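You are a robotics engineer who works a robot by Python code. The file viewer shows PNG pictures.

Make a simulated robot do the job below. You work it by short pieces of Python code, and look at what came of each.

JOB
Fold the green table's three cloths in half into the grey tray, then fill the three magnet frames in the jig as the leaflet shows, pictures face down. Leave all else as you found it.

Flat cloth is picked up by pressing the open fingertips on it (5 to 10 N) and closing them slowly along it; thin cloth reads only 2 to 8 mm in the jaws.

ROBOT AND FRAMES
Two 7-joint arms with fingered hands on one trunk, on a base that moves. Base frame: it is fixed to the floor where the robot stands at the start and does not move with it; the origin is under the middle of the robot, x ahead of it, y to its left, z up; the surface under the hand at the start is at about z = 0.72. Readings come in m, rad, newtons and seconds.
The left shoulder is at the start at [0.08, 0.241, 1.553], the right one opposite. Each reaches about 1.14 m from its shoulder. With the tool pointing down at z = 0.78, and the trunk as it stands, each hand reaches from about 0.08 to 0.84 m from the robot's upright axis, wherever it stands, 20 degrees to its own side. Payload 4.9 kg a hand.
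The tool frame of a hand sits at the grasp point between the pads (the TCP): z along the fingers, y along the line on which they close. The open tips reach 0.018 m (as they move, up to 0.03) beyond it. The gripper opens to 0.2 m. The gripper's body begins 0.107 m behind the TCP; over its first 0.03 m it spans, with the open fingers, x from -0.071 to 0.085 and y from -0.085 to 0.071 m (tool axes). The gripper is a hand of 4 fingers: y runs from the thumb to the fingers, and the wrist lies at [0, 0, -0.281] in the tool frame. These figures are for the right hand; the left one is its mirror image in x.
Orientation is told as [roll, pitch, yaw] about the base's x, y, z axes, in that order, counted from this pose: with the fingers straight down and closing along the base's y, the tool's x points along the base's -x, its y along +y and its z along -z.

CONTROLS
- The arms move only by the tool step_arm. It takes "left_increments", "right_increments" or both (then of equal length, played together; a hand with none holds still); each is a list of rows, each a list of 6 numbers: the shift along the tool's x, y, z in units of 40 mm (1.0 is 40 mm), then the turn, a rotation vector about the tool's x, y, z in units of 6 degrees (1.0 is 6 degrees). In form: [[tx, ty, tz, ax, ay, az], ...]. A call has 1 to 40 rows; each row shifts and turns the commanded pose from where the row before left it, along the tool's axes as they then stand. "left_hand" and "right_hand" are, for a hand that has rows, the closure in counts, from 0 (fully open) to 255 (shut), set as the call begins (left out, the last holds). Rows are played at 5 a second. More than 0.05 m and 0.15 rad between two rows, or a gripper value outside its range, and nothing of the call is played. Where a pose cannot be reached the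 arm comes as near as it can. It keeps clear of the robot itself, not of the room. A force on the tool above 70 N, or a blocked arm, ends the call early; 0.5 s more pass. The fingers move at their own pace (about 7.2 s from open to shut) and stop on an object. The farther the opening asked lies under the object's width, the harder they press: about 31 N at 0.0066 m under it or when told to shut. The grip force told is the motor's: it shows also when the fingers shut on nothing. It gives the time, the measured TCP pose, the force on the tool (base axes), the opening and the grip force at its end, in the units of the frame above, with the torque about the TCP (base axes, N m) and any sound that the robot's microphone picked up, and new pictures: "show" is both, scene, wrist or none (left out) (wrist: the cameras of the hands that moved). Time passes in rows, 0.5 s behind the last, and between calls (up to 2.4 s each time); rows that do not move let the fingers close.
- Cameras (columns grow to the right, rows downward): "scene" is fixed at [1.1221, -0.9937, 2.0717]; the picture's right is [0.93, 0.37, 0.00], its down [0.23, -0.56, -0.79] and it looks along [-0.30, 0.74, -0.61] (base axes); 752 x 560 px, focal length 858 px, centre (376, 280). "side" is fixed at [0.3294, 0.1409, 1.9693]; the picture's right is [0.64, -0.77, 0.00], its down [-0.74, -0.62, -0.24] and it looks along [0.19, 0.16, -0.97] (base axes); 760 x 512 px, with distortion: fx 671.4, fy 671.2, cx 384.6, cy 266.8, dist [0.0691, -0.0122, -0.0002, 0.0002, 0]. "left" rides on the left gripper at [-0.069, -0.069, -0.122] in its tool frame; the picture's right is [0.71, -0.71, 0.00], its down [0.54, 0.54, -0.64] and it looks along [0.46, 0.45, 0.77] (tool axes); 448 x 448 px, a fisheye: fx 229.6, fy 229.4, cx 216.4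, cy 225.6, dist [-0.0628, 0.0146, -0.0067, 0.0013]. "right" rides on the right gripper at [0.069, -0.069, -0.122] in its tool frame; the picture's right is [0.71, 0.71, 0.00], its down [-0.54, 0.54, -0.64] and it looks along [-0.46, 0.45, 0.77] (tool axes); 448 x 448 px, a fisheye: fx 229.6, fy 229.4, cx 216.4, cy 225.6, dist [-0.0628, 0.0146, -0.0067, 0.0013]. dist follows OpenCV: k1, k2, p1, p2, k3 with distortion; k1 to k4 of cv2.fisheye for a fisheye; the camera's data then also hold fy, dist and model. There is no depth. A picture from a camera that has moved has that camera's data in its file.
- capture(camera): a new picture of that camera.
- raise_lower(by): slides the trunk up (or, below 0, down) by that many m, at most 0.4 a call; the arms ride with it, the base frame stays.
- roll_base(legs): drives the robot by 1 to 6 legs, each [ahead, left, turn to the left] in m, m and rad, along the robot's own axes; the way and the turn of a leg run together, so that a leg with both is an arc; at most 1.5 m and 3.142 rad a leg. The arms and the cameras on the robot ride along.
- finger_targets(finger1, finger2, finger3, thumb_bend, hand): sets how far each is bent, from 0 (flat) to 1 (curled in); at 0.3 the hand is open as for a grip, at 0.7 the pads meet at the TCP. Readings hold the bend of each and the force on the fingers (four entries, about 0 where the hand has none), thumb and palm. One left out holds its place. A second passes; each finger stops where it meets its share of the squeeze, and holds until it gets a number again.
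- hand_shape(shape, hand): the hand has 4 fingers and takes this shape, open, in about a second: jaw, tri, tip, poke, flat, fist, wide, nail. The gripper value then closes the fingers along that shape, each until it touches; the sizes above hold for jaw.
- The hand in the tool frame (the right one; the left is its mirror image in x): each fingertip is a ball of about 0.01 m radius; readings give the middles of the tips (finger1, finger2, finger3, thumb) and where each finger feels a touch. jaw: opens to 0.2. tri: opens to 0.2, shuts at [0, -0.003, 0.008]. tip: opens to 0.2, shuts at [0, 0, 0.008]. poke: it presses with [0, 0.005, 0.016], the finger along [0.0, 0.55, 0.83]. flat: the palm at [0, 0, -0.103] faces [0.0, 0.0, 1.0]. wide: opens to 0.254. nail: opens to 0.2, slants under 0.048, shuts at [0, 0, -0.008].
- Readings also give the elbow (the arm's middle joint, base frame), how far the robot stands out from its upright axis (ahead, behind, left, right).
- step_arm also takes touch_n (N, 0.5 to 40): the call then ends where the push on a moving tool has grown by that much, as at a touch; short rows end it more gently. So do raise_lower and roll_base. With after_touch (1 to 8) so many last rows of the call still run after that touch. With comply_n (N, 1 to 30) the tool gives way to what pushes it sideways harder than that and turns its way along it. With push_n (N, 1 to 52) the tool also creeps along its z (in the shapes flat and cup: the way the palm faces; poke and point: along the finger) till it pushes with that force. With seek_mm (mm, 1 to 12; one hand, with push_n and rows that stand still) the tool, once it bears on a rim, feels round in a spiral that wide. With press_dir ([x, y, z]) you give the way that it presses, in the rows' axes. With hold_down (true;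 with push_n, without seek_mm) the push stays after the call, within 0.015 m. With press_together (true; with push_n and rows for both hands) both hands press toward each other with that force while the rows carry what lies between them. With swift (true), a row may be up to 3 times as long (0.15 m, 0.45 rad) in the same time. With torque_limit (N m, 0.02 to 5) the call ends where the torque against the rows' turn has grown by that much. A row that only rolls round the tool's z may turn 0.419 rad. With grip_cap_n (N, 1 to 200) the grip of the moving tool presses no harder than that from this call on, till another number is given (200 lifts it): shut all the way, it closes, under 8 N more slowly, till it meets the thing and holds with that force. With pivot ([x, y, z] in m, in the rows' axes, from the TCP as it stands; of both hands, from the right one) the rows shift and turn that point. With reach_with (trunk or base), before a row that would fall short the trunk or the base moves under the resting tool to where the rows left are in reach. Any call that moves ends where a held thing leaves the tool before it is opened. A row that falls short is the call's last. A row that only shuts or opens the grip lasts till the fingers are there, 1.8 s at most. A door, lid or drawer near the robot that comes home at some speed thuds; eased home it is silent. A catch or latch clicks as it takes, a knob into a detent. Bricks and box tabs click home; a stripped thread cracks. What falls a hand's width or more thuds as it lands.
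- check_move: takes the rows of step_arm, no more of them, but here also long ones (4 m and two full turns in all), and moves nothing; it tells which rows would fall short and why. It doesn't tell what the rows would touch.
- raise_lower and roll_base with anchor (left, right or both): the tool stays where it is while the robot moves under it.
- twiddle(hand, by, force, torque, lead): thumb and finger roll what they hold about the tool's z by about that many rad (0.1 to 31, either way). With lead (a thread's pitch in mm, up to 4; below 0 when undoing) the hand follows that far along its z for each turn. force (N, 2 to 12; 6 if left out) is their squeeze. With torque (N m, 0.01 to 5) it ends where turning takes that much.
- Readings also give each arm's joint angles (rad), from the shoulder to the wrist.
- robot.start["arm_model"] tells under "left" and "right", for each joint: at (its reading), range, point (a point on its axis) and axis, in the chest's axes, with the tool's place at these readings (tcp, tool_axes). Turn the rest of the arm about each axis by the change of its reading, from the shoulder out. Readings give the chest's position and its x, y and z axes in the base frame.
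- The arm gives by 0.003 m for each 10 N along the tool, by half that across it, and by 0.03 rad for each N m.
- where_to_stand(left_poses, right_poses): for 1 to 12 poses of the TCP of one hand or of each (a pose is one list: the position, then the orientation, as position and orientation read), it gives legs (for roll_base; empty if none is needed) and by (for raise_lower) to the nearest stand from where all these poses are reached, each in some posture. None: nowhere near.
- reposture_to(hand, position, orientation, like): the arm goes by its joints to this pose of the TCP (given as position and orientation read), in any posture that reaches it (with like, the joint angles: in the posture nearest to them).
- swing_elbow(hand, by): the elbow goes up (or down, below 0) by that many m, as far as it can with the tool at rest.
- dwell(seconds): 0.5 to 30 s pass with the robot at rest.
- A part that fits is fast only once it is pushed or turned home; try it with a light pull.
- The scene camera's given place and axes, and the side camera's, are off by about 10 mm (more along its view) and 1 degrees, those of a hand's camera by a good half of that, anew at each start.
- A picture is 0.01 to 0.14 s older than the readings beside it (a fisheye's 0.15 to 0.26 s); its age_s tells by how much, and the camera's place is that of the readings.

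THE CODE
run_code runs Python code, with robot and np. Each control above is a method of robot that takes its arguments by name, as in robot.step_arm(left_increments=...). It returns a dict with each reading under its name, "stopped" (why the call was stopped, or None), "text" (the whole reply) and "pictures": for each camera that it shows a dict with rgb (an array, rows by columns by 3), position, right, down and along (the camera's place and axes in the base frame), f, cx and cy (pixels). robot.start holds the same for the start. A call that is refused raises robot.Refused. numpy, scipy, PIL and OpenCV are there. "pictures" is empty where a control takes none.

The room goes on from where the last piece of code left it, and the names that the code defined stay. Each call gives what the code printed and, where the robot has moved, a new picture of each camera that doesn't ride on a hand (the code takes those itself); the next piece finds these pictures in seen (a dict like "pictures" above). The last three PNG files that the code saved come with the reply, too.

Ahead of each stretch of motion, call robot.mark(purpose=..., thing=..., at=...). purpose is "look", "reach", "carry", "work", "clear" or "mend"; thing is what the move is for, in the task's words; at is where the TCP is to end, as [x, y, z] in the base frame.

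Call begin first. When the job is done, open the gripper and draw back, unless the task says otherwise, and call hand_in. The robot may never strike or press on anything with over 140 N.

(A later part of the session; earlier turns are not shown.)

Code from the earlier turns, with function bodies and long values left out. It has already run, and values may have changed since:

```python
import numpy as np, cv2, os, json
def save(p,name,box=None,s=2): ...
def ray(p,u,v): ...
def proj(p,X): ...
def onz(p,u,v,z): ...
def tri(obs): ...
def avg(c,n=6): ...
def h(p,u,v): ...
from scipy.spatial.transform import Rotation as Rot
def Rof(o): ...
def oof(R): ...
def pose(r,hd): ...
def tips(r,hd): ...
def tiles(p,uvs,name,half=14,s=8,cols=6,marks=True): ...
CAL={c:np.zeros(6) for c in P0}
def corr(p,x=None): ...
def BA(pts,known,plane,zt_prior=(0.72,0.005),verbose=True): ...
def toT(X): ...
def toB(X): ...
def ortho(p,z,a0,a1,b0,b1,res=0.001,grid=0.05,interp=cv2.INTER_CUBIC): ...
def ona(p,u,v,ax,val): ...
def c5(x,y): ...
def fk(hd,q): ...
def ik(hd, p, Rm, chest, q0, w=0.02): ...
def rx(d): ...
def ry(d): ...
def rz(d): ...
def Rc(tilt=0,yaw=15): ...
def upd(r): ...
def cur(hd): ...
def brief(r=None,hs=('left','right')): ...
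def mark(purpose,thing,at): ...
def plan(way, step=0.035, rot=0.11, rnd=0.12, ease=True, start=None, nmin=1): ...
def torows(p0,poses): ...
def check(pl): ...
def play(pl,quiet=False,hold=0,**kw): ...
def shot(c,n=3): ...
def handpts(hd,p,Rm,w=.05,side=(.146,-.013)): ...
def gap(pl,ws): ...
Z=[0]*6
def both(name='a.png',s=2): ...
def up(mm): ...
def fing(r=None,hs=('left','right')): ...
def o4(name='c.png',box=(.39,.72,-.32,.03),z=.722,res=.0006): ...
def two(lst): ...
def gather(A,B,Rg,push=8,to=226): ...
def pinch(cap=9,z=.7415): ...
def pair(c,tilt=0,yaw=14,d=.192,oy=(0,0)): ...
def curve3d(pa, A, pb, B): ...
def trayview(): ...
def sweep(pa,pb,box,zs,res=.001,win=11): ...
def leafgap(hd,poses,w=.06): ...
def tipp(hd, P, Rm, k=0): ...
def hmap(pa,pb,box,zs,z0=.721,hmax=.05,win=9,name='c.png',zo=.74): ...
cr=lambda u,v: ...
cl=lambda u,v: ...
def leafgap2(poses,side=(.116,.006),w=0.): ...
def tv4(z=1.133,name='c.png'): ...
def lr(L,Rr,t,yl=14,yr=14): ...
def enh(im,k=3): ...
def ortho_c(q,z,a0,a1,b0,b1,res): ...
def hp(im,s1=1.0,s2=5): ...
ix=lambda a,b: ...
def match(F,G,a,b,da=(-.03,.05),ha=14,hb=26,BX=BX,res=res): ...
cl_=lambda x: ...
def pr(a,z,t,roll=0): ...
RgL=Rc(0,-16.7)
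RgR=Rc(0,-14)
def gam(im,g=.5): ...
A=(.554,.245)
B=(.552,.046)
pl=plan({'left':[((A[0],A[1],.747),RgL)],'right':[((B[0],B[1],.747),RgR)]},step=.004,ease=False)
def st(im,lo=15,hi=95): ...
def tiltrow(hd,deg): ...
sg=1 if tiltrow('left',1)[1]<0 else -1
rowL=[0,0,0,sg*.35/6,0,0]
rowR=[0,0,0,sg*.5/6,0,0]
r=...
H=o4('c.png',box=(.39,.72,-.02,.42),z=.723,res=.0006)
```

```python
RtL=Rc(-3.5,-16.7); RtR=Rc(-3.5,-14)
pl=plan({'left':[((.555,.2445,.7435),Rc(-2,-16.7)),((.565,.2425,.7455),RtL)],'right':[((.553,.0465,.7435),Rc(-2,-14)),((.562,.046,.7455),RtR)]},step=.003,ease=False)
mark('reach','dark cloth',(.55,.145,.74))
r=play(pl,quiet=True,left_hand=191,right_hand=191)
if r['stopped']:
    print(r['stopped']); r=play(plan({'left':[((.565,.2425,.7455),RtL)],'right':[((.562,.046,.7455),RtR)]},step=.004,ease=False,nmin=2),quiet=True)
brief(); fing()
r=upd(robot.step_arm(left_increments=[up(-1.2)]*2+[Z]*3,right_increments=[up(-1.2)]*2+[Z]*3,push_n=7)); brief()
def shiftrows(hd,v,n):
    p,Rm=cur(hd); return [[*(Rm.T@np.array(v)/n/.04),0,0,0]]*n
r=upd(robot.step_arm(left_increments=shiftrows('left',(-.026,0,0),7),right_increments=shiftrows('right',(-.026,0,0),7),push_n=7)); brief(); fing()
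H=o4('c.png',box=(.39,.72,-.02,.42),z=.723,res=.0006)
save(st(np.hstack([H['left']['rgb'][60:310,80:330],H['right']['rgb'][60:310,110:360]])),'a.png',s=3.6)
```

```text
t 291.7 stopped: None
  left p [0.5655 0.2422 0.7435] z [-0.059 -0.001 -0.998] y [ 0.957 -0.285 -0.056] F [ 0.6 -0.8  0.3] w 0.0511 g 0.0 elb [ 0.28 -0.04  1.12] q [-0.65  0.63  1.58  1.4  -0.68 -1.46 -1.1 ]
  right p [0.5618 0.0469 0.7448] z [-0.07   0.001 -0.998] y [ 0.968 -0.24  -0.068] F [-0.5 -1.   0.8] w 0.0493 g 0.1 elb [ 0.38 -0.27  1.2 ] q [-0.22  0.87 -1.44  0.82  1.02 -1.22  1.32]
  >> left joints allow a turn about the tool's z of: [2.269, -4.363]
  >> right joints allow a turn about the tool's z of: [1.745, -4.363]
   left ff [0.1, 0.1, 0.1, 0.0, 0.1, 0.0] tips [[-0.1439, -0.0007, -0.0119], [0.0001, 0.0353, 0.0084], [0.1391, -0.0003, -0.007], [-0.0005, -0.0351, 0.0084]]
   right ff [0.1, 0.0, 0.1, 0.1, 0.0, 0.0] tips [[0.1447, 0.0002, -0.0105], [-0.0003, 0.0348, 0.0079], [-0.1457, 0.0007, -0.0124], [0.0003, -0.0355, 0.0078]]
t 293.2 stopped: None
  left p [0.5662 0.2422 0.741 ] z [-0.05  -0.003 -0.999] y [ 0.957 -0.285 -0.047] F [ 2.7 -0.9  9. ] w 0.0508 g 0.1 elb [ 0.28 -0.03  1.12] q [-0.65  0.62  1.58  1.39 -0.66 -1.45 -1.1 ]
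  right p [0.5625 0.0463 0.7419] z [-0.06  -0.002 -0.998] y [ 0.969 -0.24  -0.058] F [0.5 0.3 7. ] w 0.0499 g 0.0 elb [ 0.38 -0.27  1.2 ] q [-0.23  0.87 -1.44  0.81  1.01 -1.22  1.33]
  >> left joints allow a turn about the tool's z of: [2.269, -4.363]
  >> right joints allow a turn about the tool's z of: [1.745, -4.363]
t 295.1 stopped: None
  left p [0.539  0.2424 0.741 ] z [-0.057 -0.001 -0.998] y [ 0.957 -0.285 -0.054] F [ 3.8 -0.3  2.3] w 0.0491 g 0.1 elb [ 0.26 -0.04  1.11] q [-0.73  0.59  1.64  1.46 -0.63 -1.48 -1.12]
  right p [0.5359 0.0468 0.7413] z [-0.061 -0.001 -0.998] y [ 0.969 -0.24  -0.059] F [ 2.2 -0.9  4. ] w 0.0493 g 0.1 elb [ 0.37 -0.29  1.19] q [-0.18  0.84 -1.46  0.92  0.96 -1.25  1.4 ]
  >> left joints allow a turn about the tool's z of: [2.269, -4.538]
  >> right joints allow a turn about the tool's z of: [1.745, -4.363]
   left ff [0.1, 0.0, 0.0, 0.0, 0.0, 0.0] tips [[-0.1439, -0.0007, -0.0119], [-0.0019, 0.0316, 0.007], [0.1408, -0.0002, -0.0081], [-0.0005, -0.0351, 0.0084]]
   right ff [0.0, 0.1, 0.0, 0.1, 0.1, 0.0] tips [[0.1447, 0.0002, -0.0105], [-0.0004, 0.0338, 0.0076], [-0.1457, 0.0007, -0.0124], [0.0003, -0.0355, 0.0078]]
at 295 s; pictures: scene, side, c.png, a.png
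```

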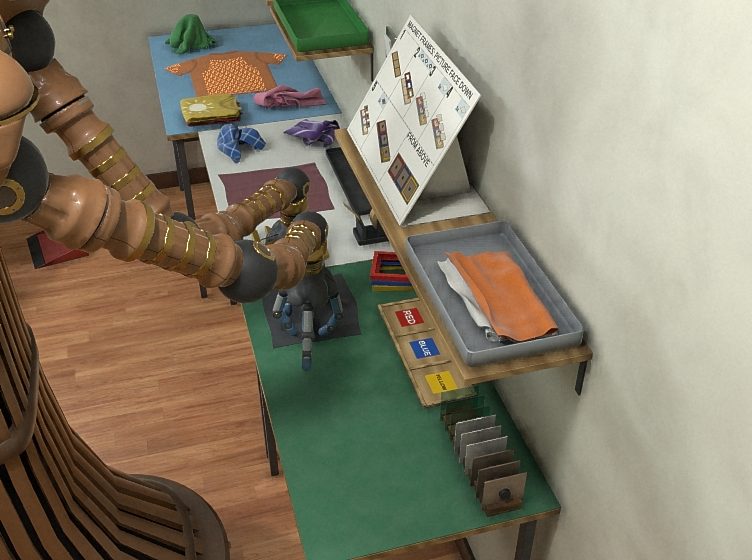

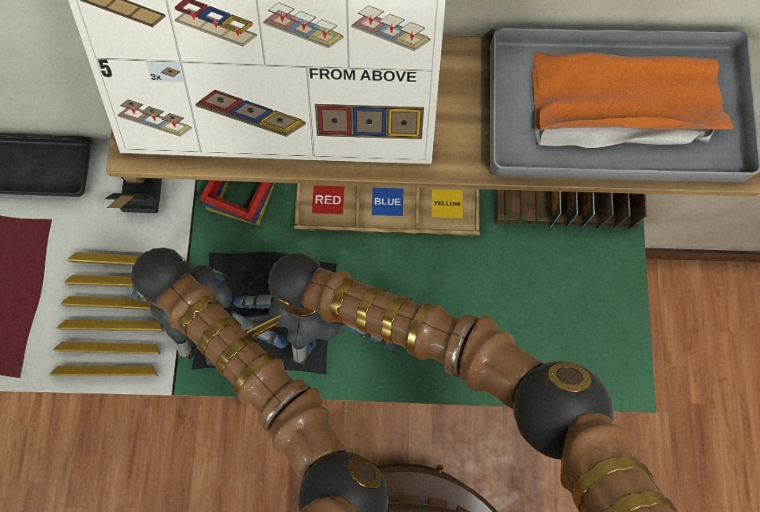

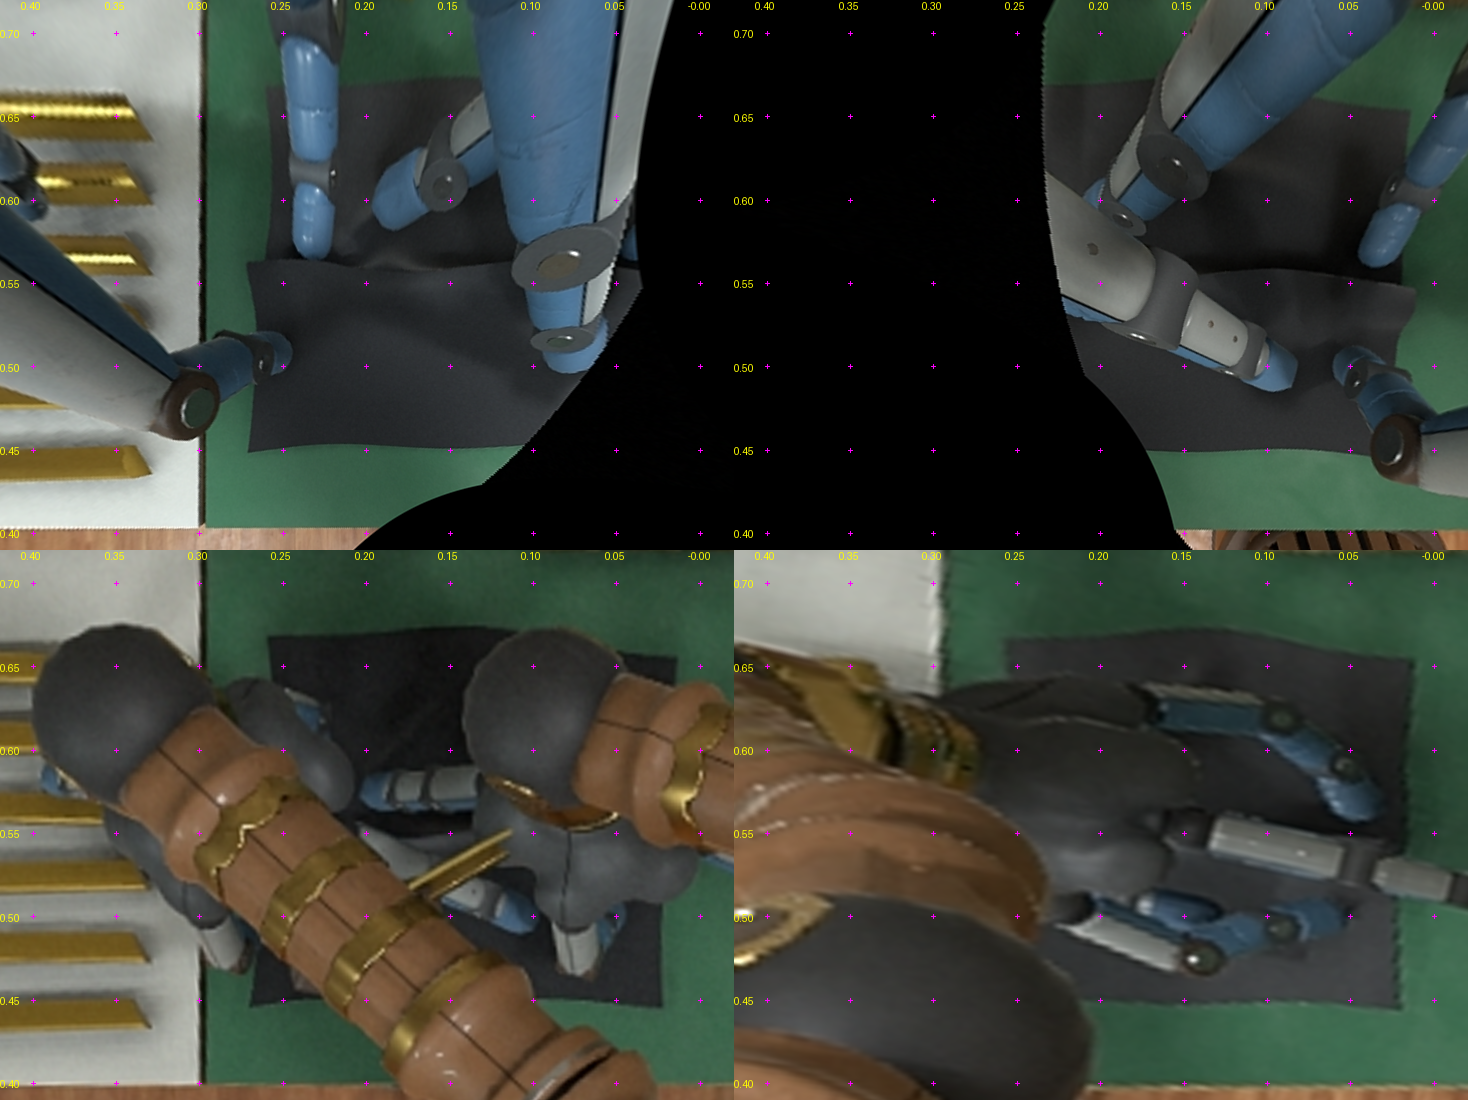

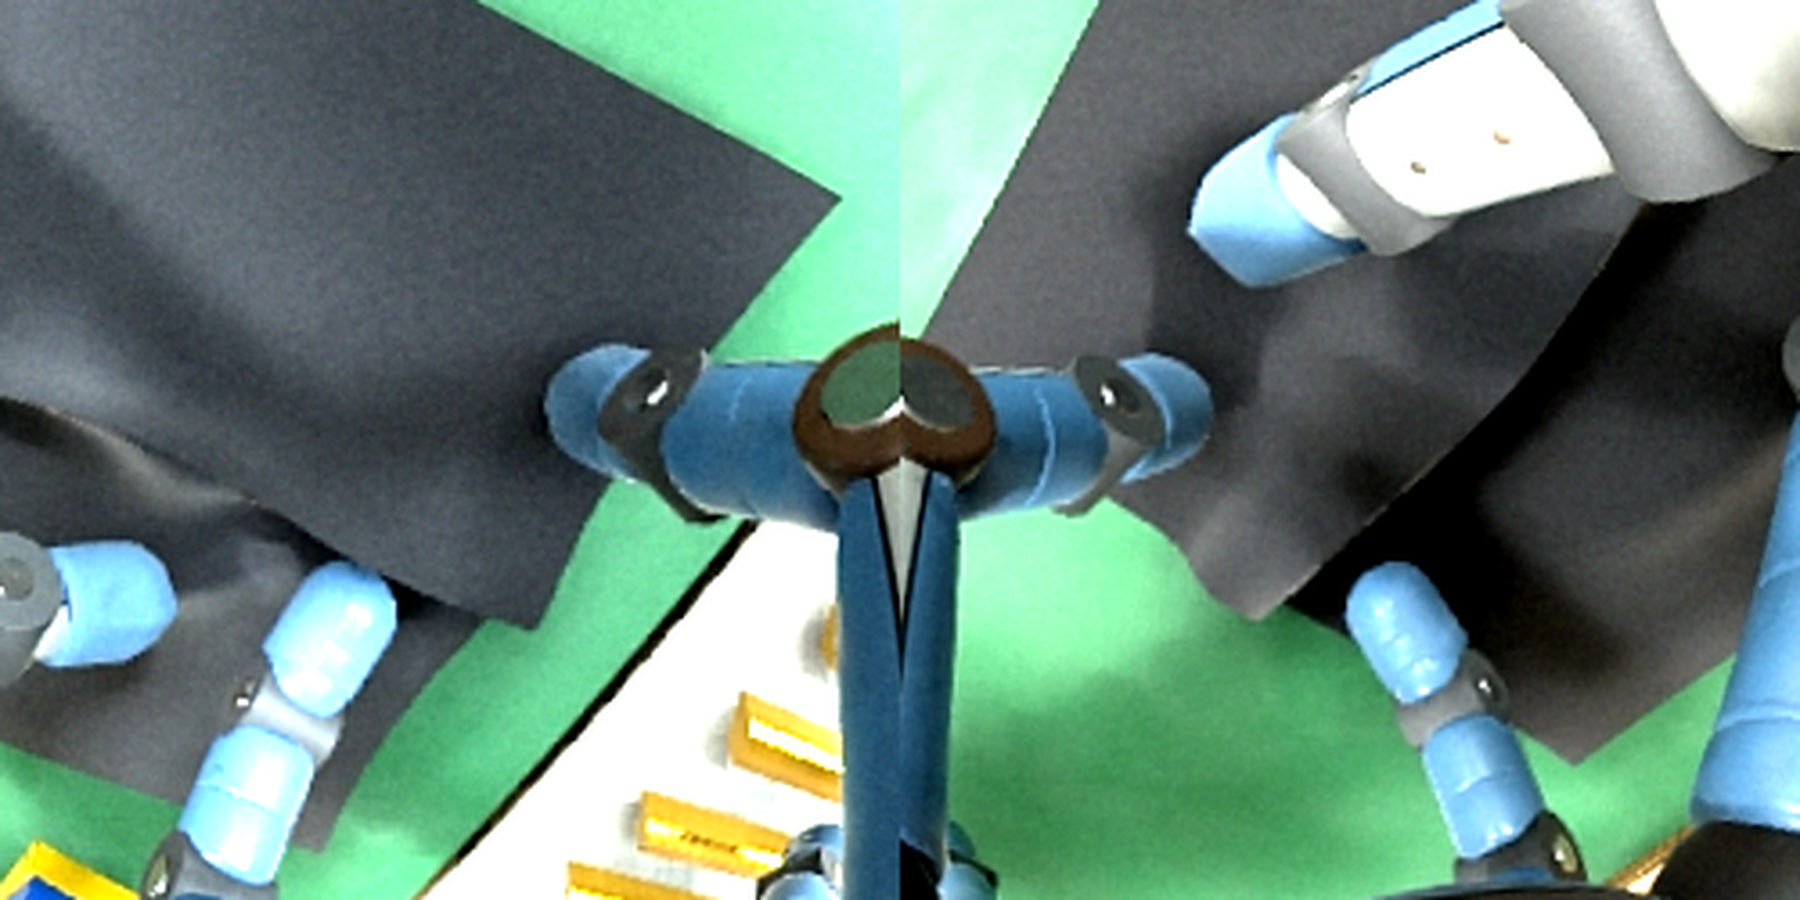

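```python
RgL=Rc(-1.5,-16.7); RgR=Rc(-1.5,-14)
A=(.558,.2435); B=(.552,.046)
pl=plan({'left':[((.543,.243,.745),Rc(-2.5,-16.7)),((A[0],A[1],.744),RgL),((A[0],A[1],.7405),RgL)],'right':[((.54,.046,.745),Rc(-2.5,-14)),((B[0],B[1],.744),RgR),((B[0],B[1],.7405),RgR)]},step=.005,ease=False,rnd=.05)
r=play(pl)
r=upd(robot.step_arm(left_increments=[Z]*6,right_increments=[Z]*6,push_n=6,left_hand=226,right_hand=226,grip_cap_n=6)); brief(); fing()
H=o4('c.png',box=(.39,.72,-.02,.42),z=.723,res=.0006)
save(st(np.hstack([H['left']['rgb'][60:310,80:330],H['right']['rgb'][60:310,110:360]])),'a.png',s=3.6)
```

```text
t 296.6 stopped: None
  left p [0.5577 0.2435 0.7408] z [-0.034  0.003 -0.999] y [ 0.956 -0.291 -0.033] F [ 0.2 -0.1  3.8] w 0.05 g 0.1 elb [ 0.27 -0.04  1.11] q [-0.69  0.6   1.6   1.43 -0.63 -1.45 -1.11]
  right p [0.5521 0.0451 0.7407] z [-0.024  0.003 -1.   ] y [ 0.971 -0.239 -0.024] F [-0.   1.1  4.6] w 0.0491 g 0.1 elb [ 0.37 -0.29  1.19] q [-0.18  0.84 -1.46  0.9   0.94 -1.22  1.39]
  >> left joints allow a turn about the tool's z of: [2.269, -4.538]
  >> right joints allow a turn about the tool's z of: [1.745, -4.363]
t 298.0 stopped: stopped in row 1 (left hand): the held thing left the tool; the commanded pose is now the measured one
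  left p [0.5573 0.2442 0.7404] z [-0.032  0.    -0.999] y [ 0.956 -0.291 -0.031] F [ 1.  -0.9  0.8] w 0.0275 g 6.5 elb [ 0.27 -0.04  1.11] q [-0.7   0.6   1.6   1.43 -0.62 -1.45 -1.11]
  right p [0.5515 0.0456 0.7383] z [-0.026  0.001 -1.   ] y [ 0.971 -0.239 -0.026] F [-1.1  0.6  3.4] w 0.0247 g 5.9 elb [ 0.37 -0.29  1.19] q [-0.19  0.84 -1.46  0.9   0.94 -1.22  1.39]
  >> left joints allow a turn about the tool's z of: [2.269, -4.538]
  >> right joints allow a turn about the tool's z of: [1.745, -4.363]
  >> stopped in row 1 (left hand): the held thing left the tool; the commanded pose is now the measured one
   left ff [0.1, 0.0, 0.1, 0.0, 0.0, 0.1] tips [[-0.1249, 0.0003, 0.0024], [0.0003, 0.0145, 0.0043], [0.129, -0.0001, -0.0005], [-0.0006, -0.0182, 0.0049]]
   right ff [0.1, 0.0, 0.0, 0.0, 0.0, 0.1] tips [[0.1289, -0.001, -0.0001], [-0.0004, 0.0147, 0.0048], [-0.127, -0.0003, 0.0012], [-0.0001, -0.015, 0.0045]]
at 298 s; pictures: scene, side, c.png, a.png
```

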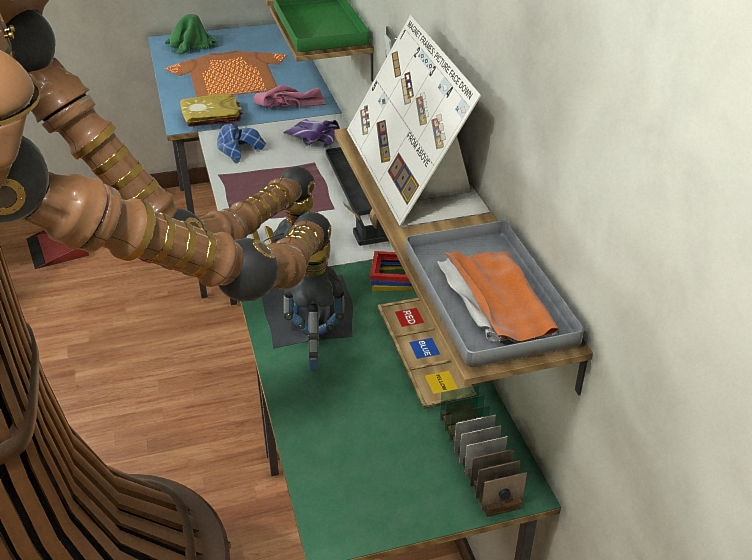

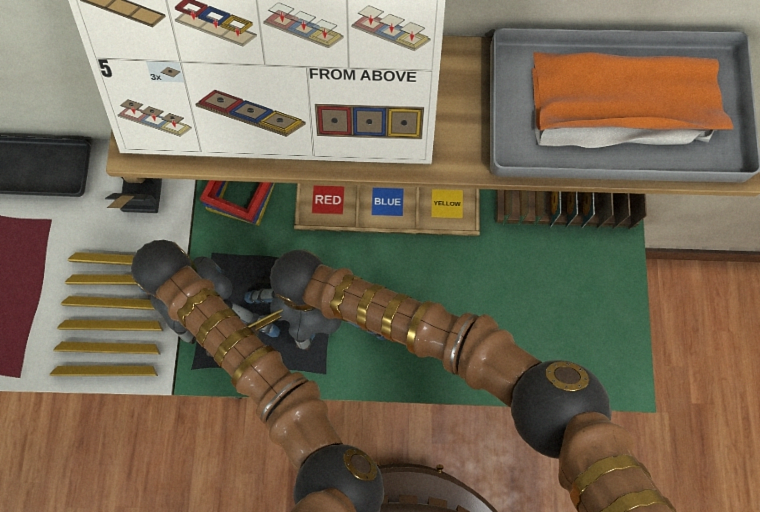

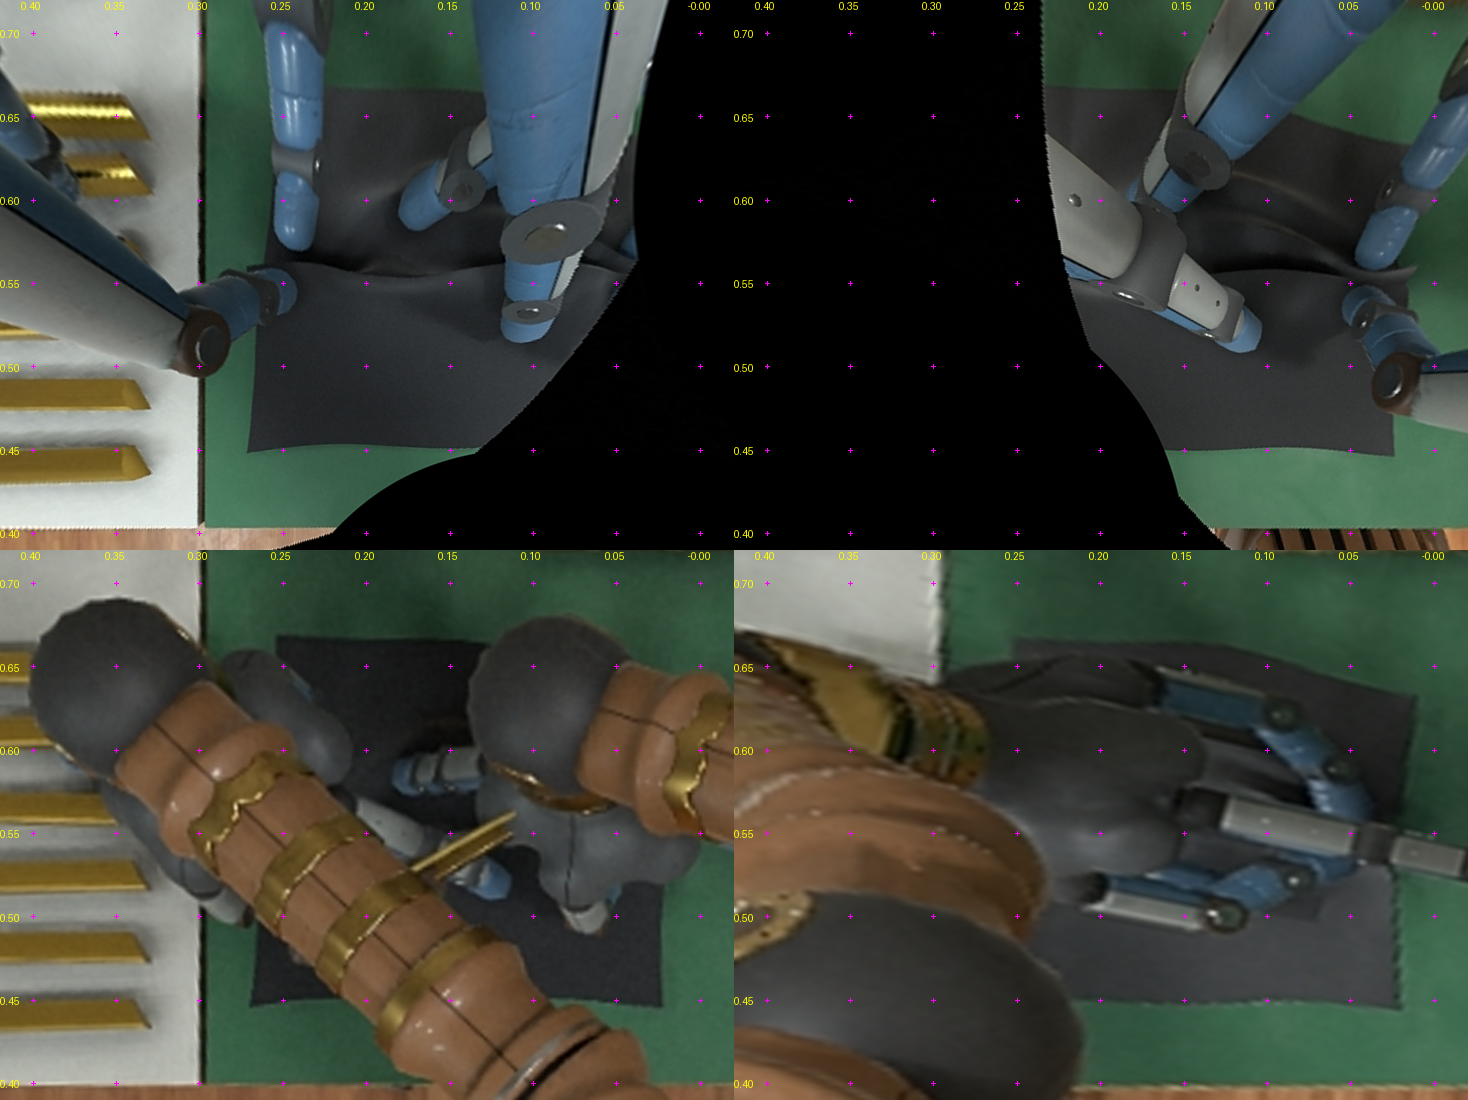

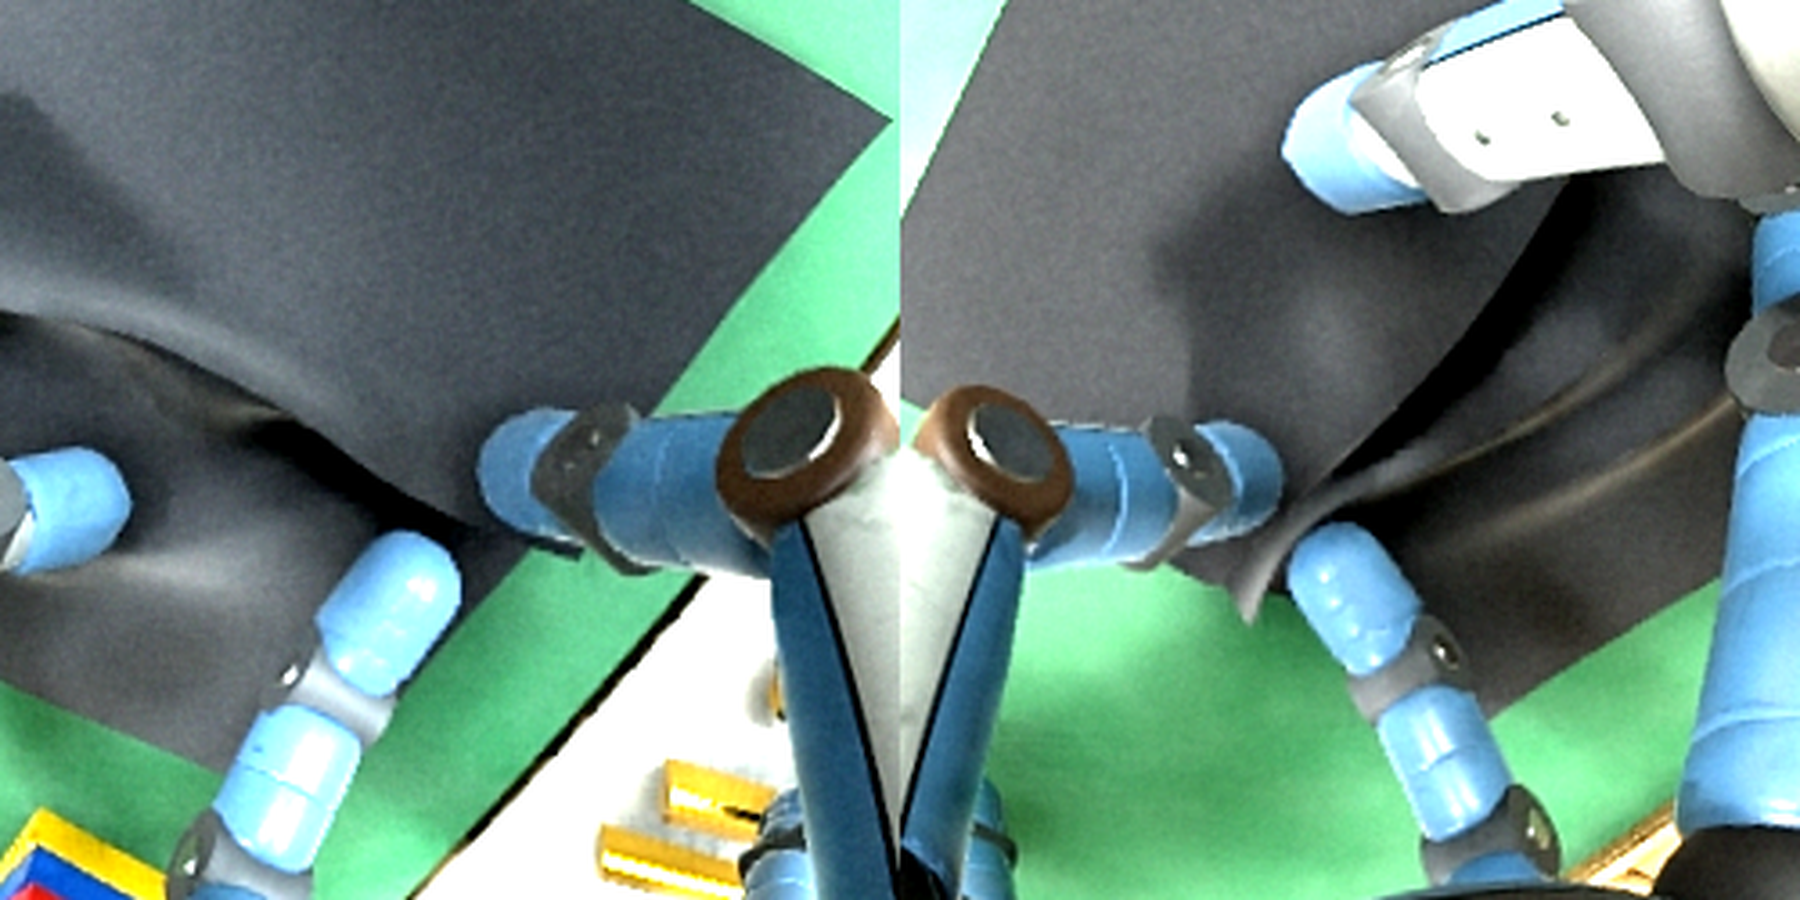

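```python
RgL=Rc(-.5,-16.7); RgR=Rc(-.5,-14)
pl=plan({'left':[((.557,.244,.7372),RgL)],'right':[((.5495,.046,.7372),RgR)]},step=.005,ease=False)
r=play(pl,hold=7,left_hand=255,right_hand=255,grip_cap_n=9); fing()
if r['stopped']: r=upd(robot.step_arm(left_increments=[Z]*5,right_increments=[Z]*5)); brief(); fing()
H=both('c.png')
save(st(np.hstack([H['left']['rgb'][60:310,80:330],H['right']['rgb'][60:310,110:360]])),'a.png',s=3.6)
```

```text
t 300.1 stopped: None
  left p [0.5554 0.2454 0.7386] z [-0.012  0.002 -1.   ] y [ 0.957 -0.289 -0.012] F [-2.2 -0.2  6.5] w 0.0085 g 9.1 elb [ 0.26 -0.04  1.11] q [-0.71  0.58  1.62  1.44 -0.6  -1.44 -1.12]
  right p [0.5495 0.0464 0.7378] z [-0.012 -0.004 -1.   ] y [ 0.971 -0.239 -0.011] F [-0.7 -0.4  4.1] w 0.0164 g 8.9 elb [ 0.37 -0.29  1.19] q [-0.18  0.84 -1.47  0.91  0.92 -1.22  1.41]
  >> left joints allow a turn about the tool's z of: [2.269, -4.538]
  >> right joints allow a turn about the tool's z of: [1.745, -4.538]
   left ff [0.0, 0.1, 0.0, 0.1, 0.0, 0.1] tips [[-0.1242, 0.0005, 0.0032], [0.0001, 0.0089, 0.0052], [0.1263, 0.0002, 0.0015], [-0.0004, -0.0091, 0.0062]]
   right ff [0.0, 0.0, 0.0, 0.0, 0.0, 0.0] tips [[0.1149, 0.0, 0.0064], [-0.0004, 0.0086, 0.003], [-0.1157, -0.0001, 0.0058], [0.0006, -0.0106, 0.0046]]
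at 300 s; pictures: scene, side, c.png, a.png
```

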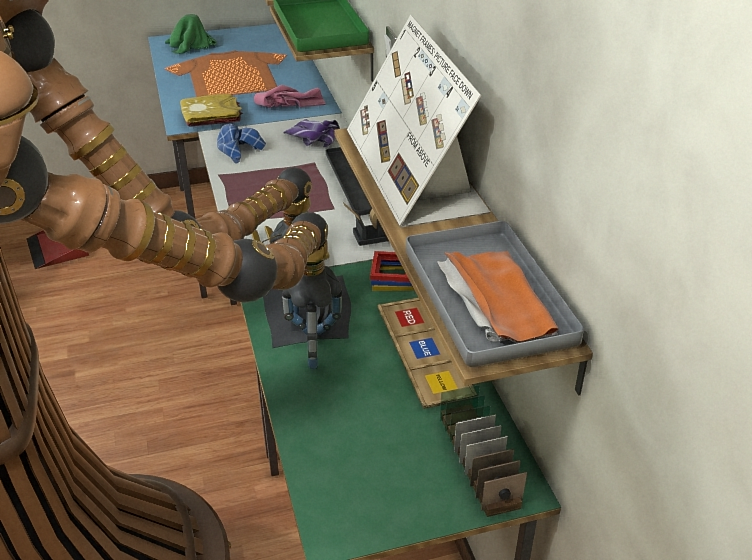

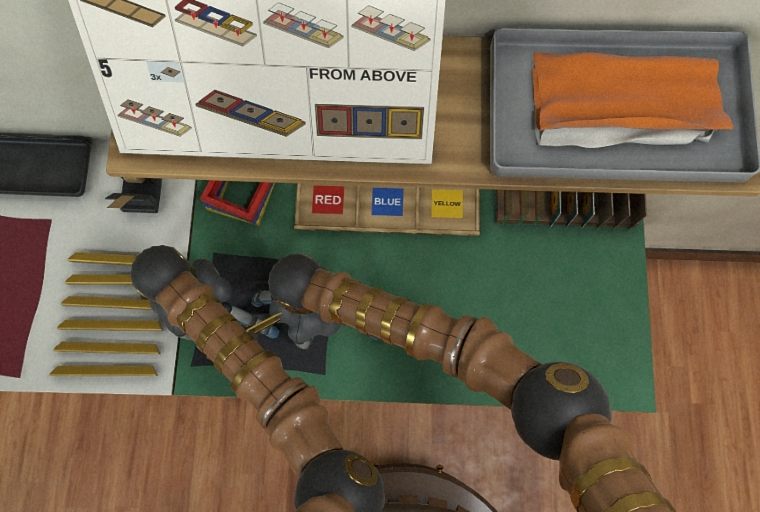

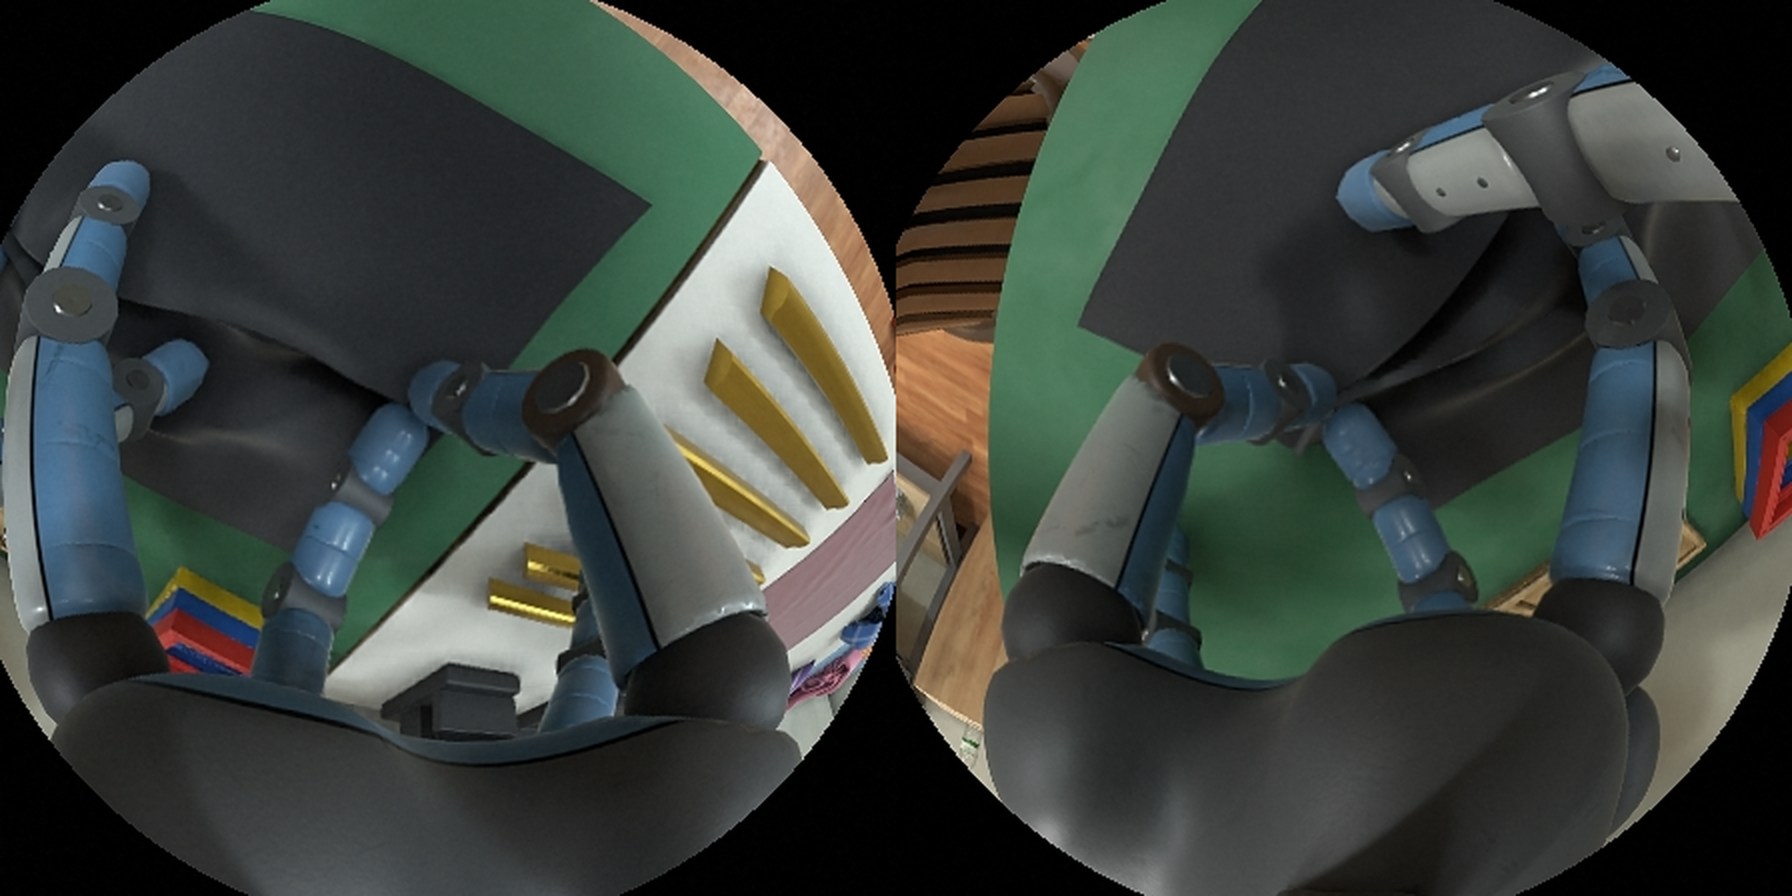

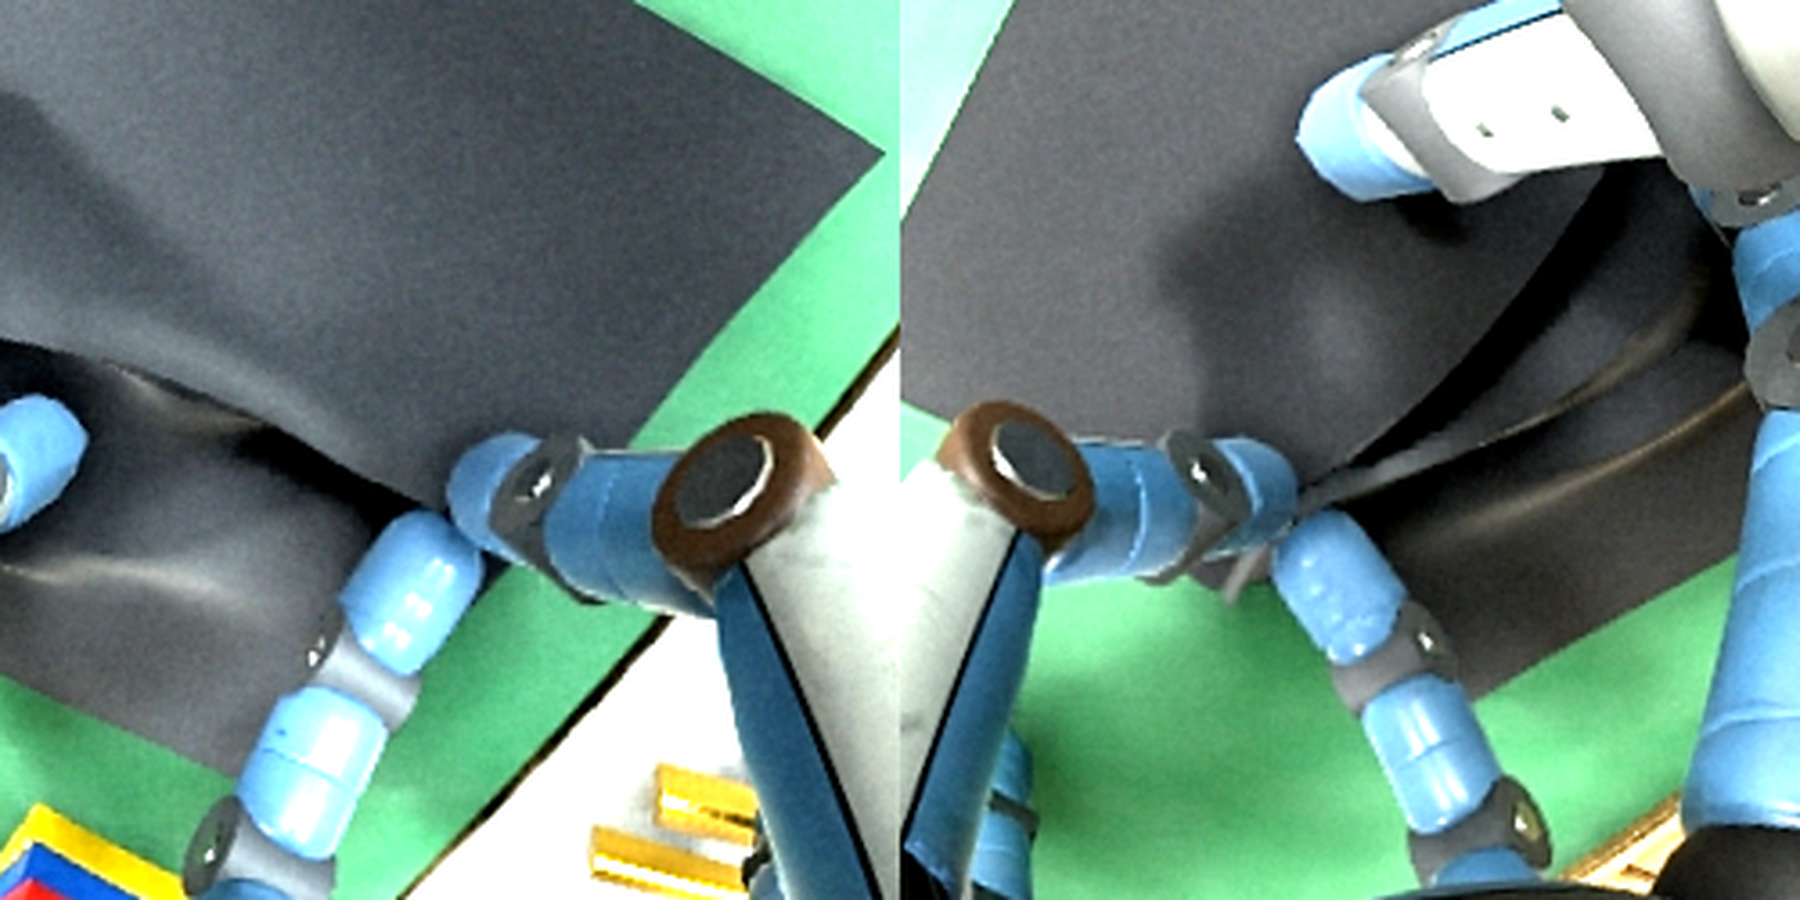

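```python
pL,_=cur('left'); pR,_=cur('right'); RgL=Rc(0,-16.7); RgR=Rc(0,-14)
mark('carry','dark cloth',(.74,-.405,1.17))
pl=plan({'left':[((pL[0],pL[1],.746),RgL),((.554,pL[1],.775),RgL)],'right':[((pR[0],pR[1],.746),RgR),((.551,pR[1],.775),RgR)]},step=[.003,.008])
r=play(pl); fing()
H=o4('c.png',box=(.39,.72,-.02,.42),z=.723,res=.0006)
save(st(np.hstack([H['left']['rgb'][60:310,80:330],H['right']['rgb'][60:310,110:360]])),'a.png',s=3.6)
```

```text
t 302.1 stopped: None
  left p [0.5551 0.2438 0.7734] z [ 0.004 -0.003 -1.   ] y [ 0.96  -0.281  0.005] F [ 1.9 -0.6 -1.3] w 0.0083 g 9.2 elb [ 0.26 -0.05  1.11] q [-0.75  0.59  1.63  1.55 -0.59 -1.52 -1.13]
  right p [0.5505 0.0457 0.7749] z [-0.001  0.002 -1.   ] y [ 0.971 -0.237 -0.002] F [-0.1  0.6  0.7] w 0.0151 g 8.9 elb [ 0.38 -0.31  1.19] q [-0.11  0.85 -1.47  1.05  0.88 -1.3   1.46]
  >> left joints allow a turn about the tool's z of: [2.269, -4.712]
  >> right joints allow a turn about the tool's z of: [1.745, -4.538]
   left ff [0.1, 0.0, 0.0, 0.0, 0.0, 0.1] tips [[-0.1158, 0.0001, 0.0058], [0.0001, 0.0089, 0.0052], [0.1156, -0.0009, 0.0061], [-0.0004, -0.0091, 0.0062]]
   right ff [0.0, 0.1, 0.1, 0.1, 0.0, 0.1] tips [[0.1149, 0.0, 0.0064], [-0.0004, 0.0086, 0.003], [-0.1157, -0.0001, 0.0058], [0.0, -0.0096, 0.0052]]
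at 302 s; pictures: scene, side, c.png, a.png
```

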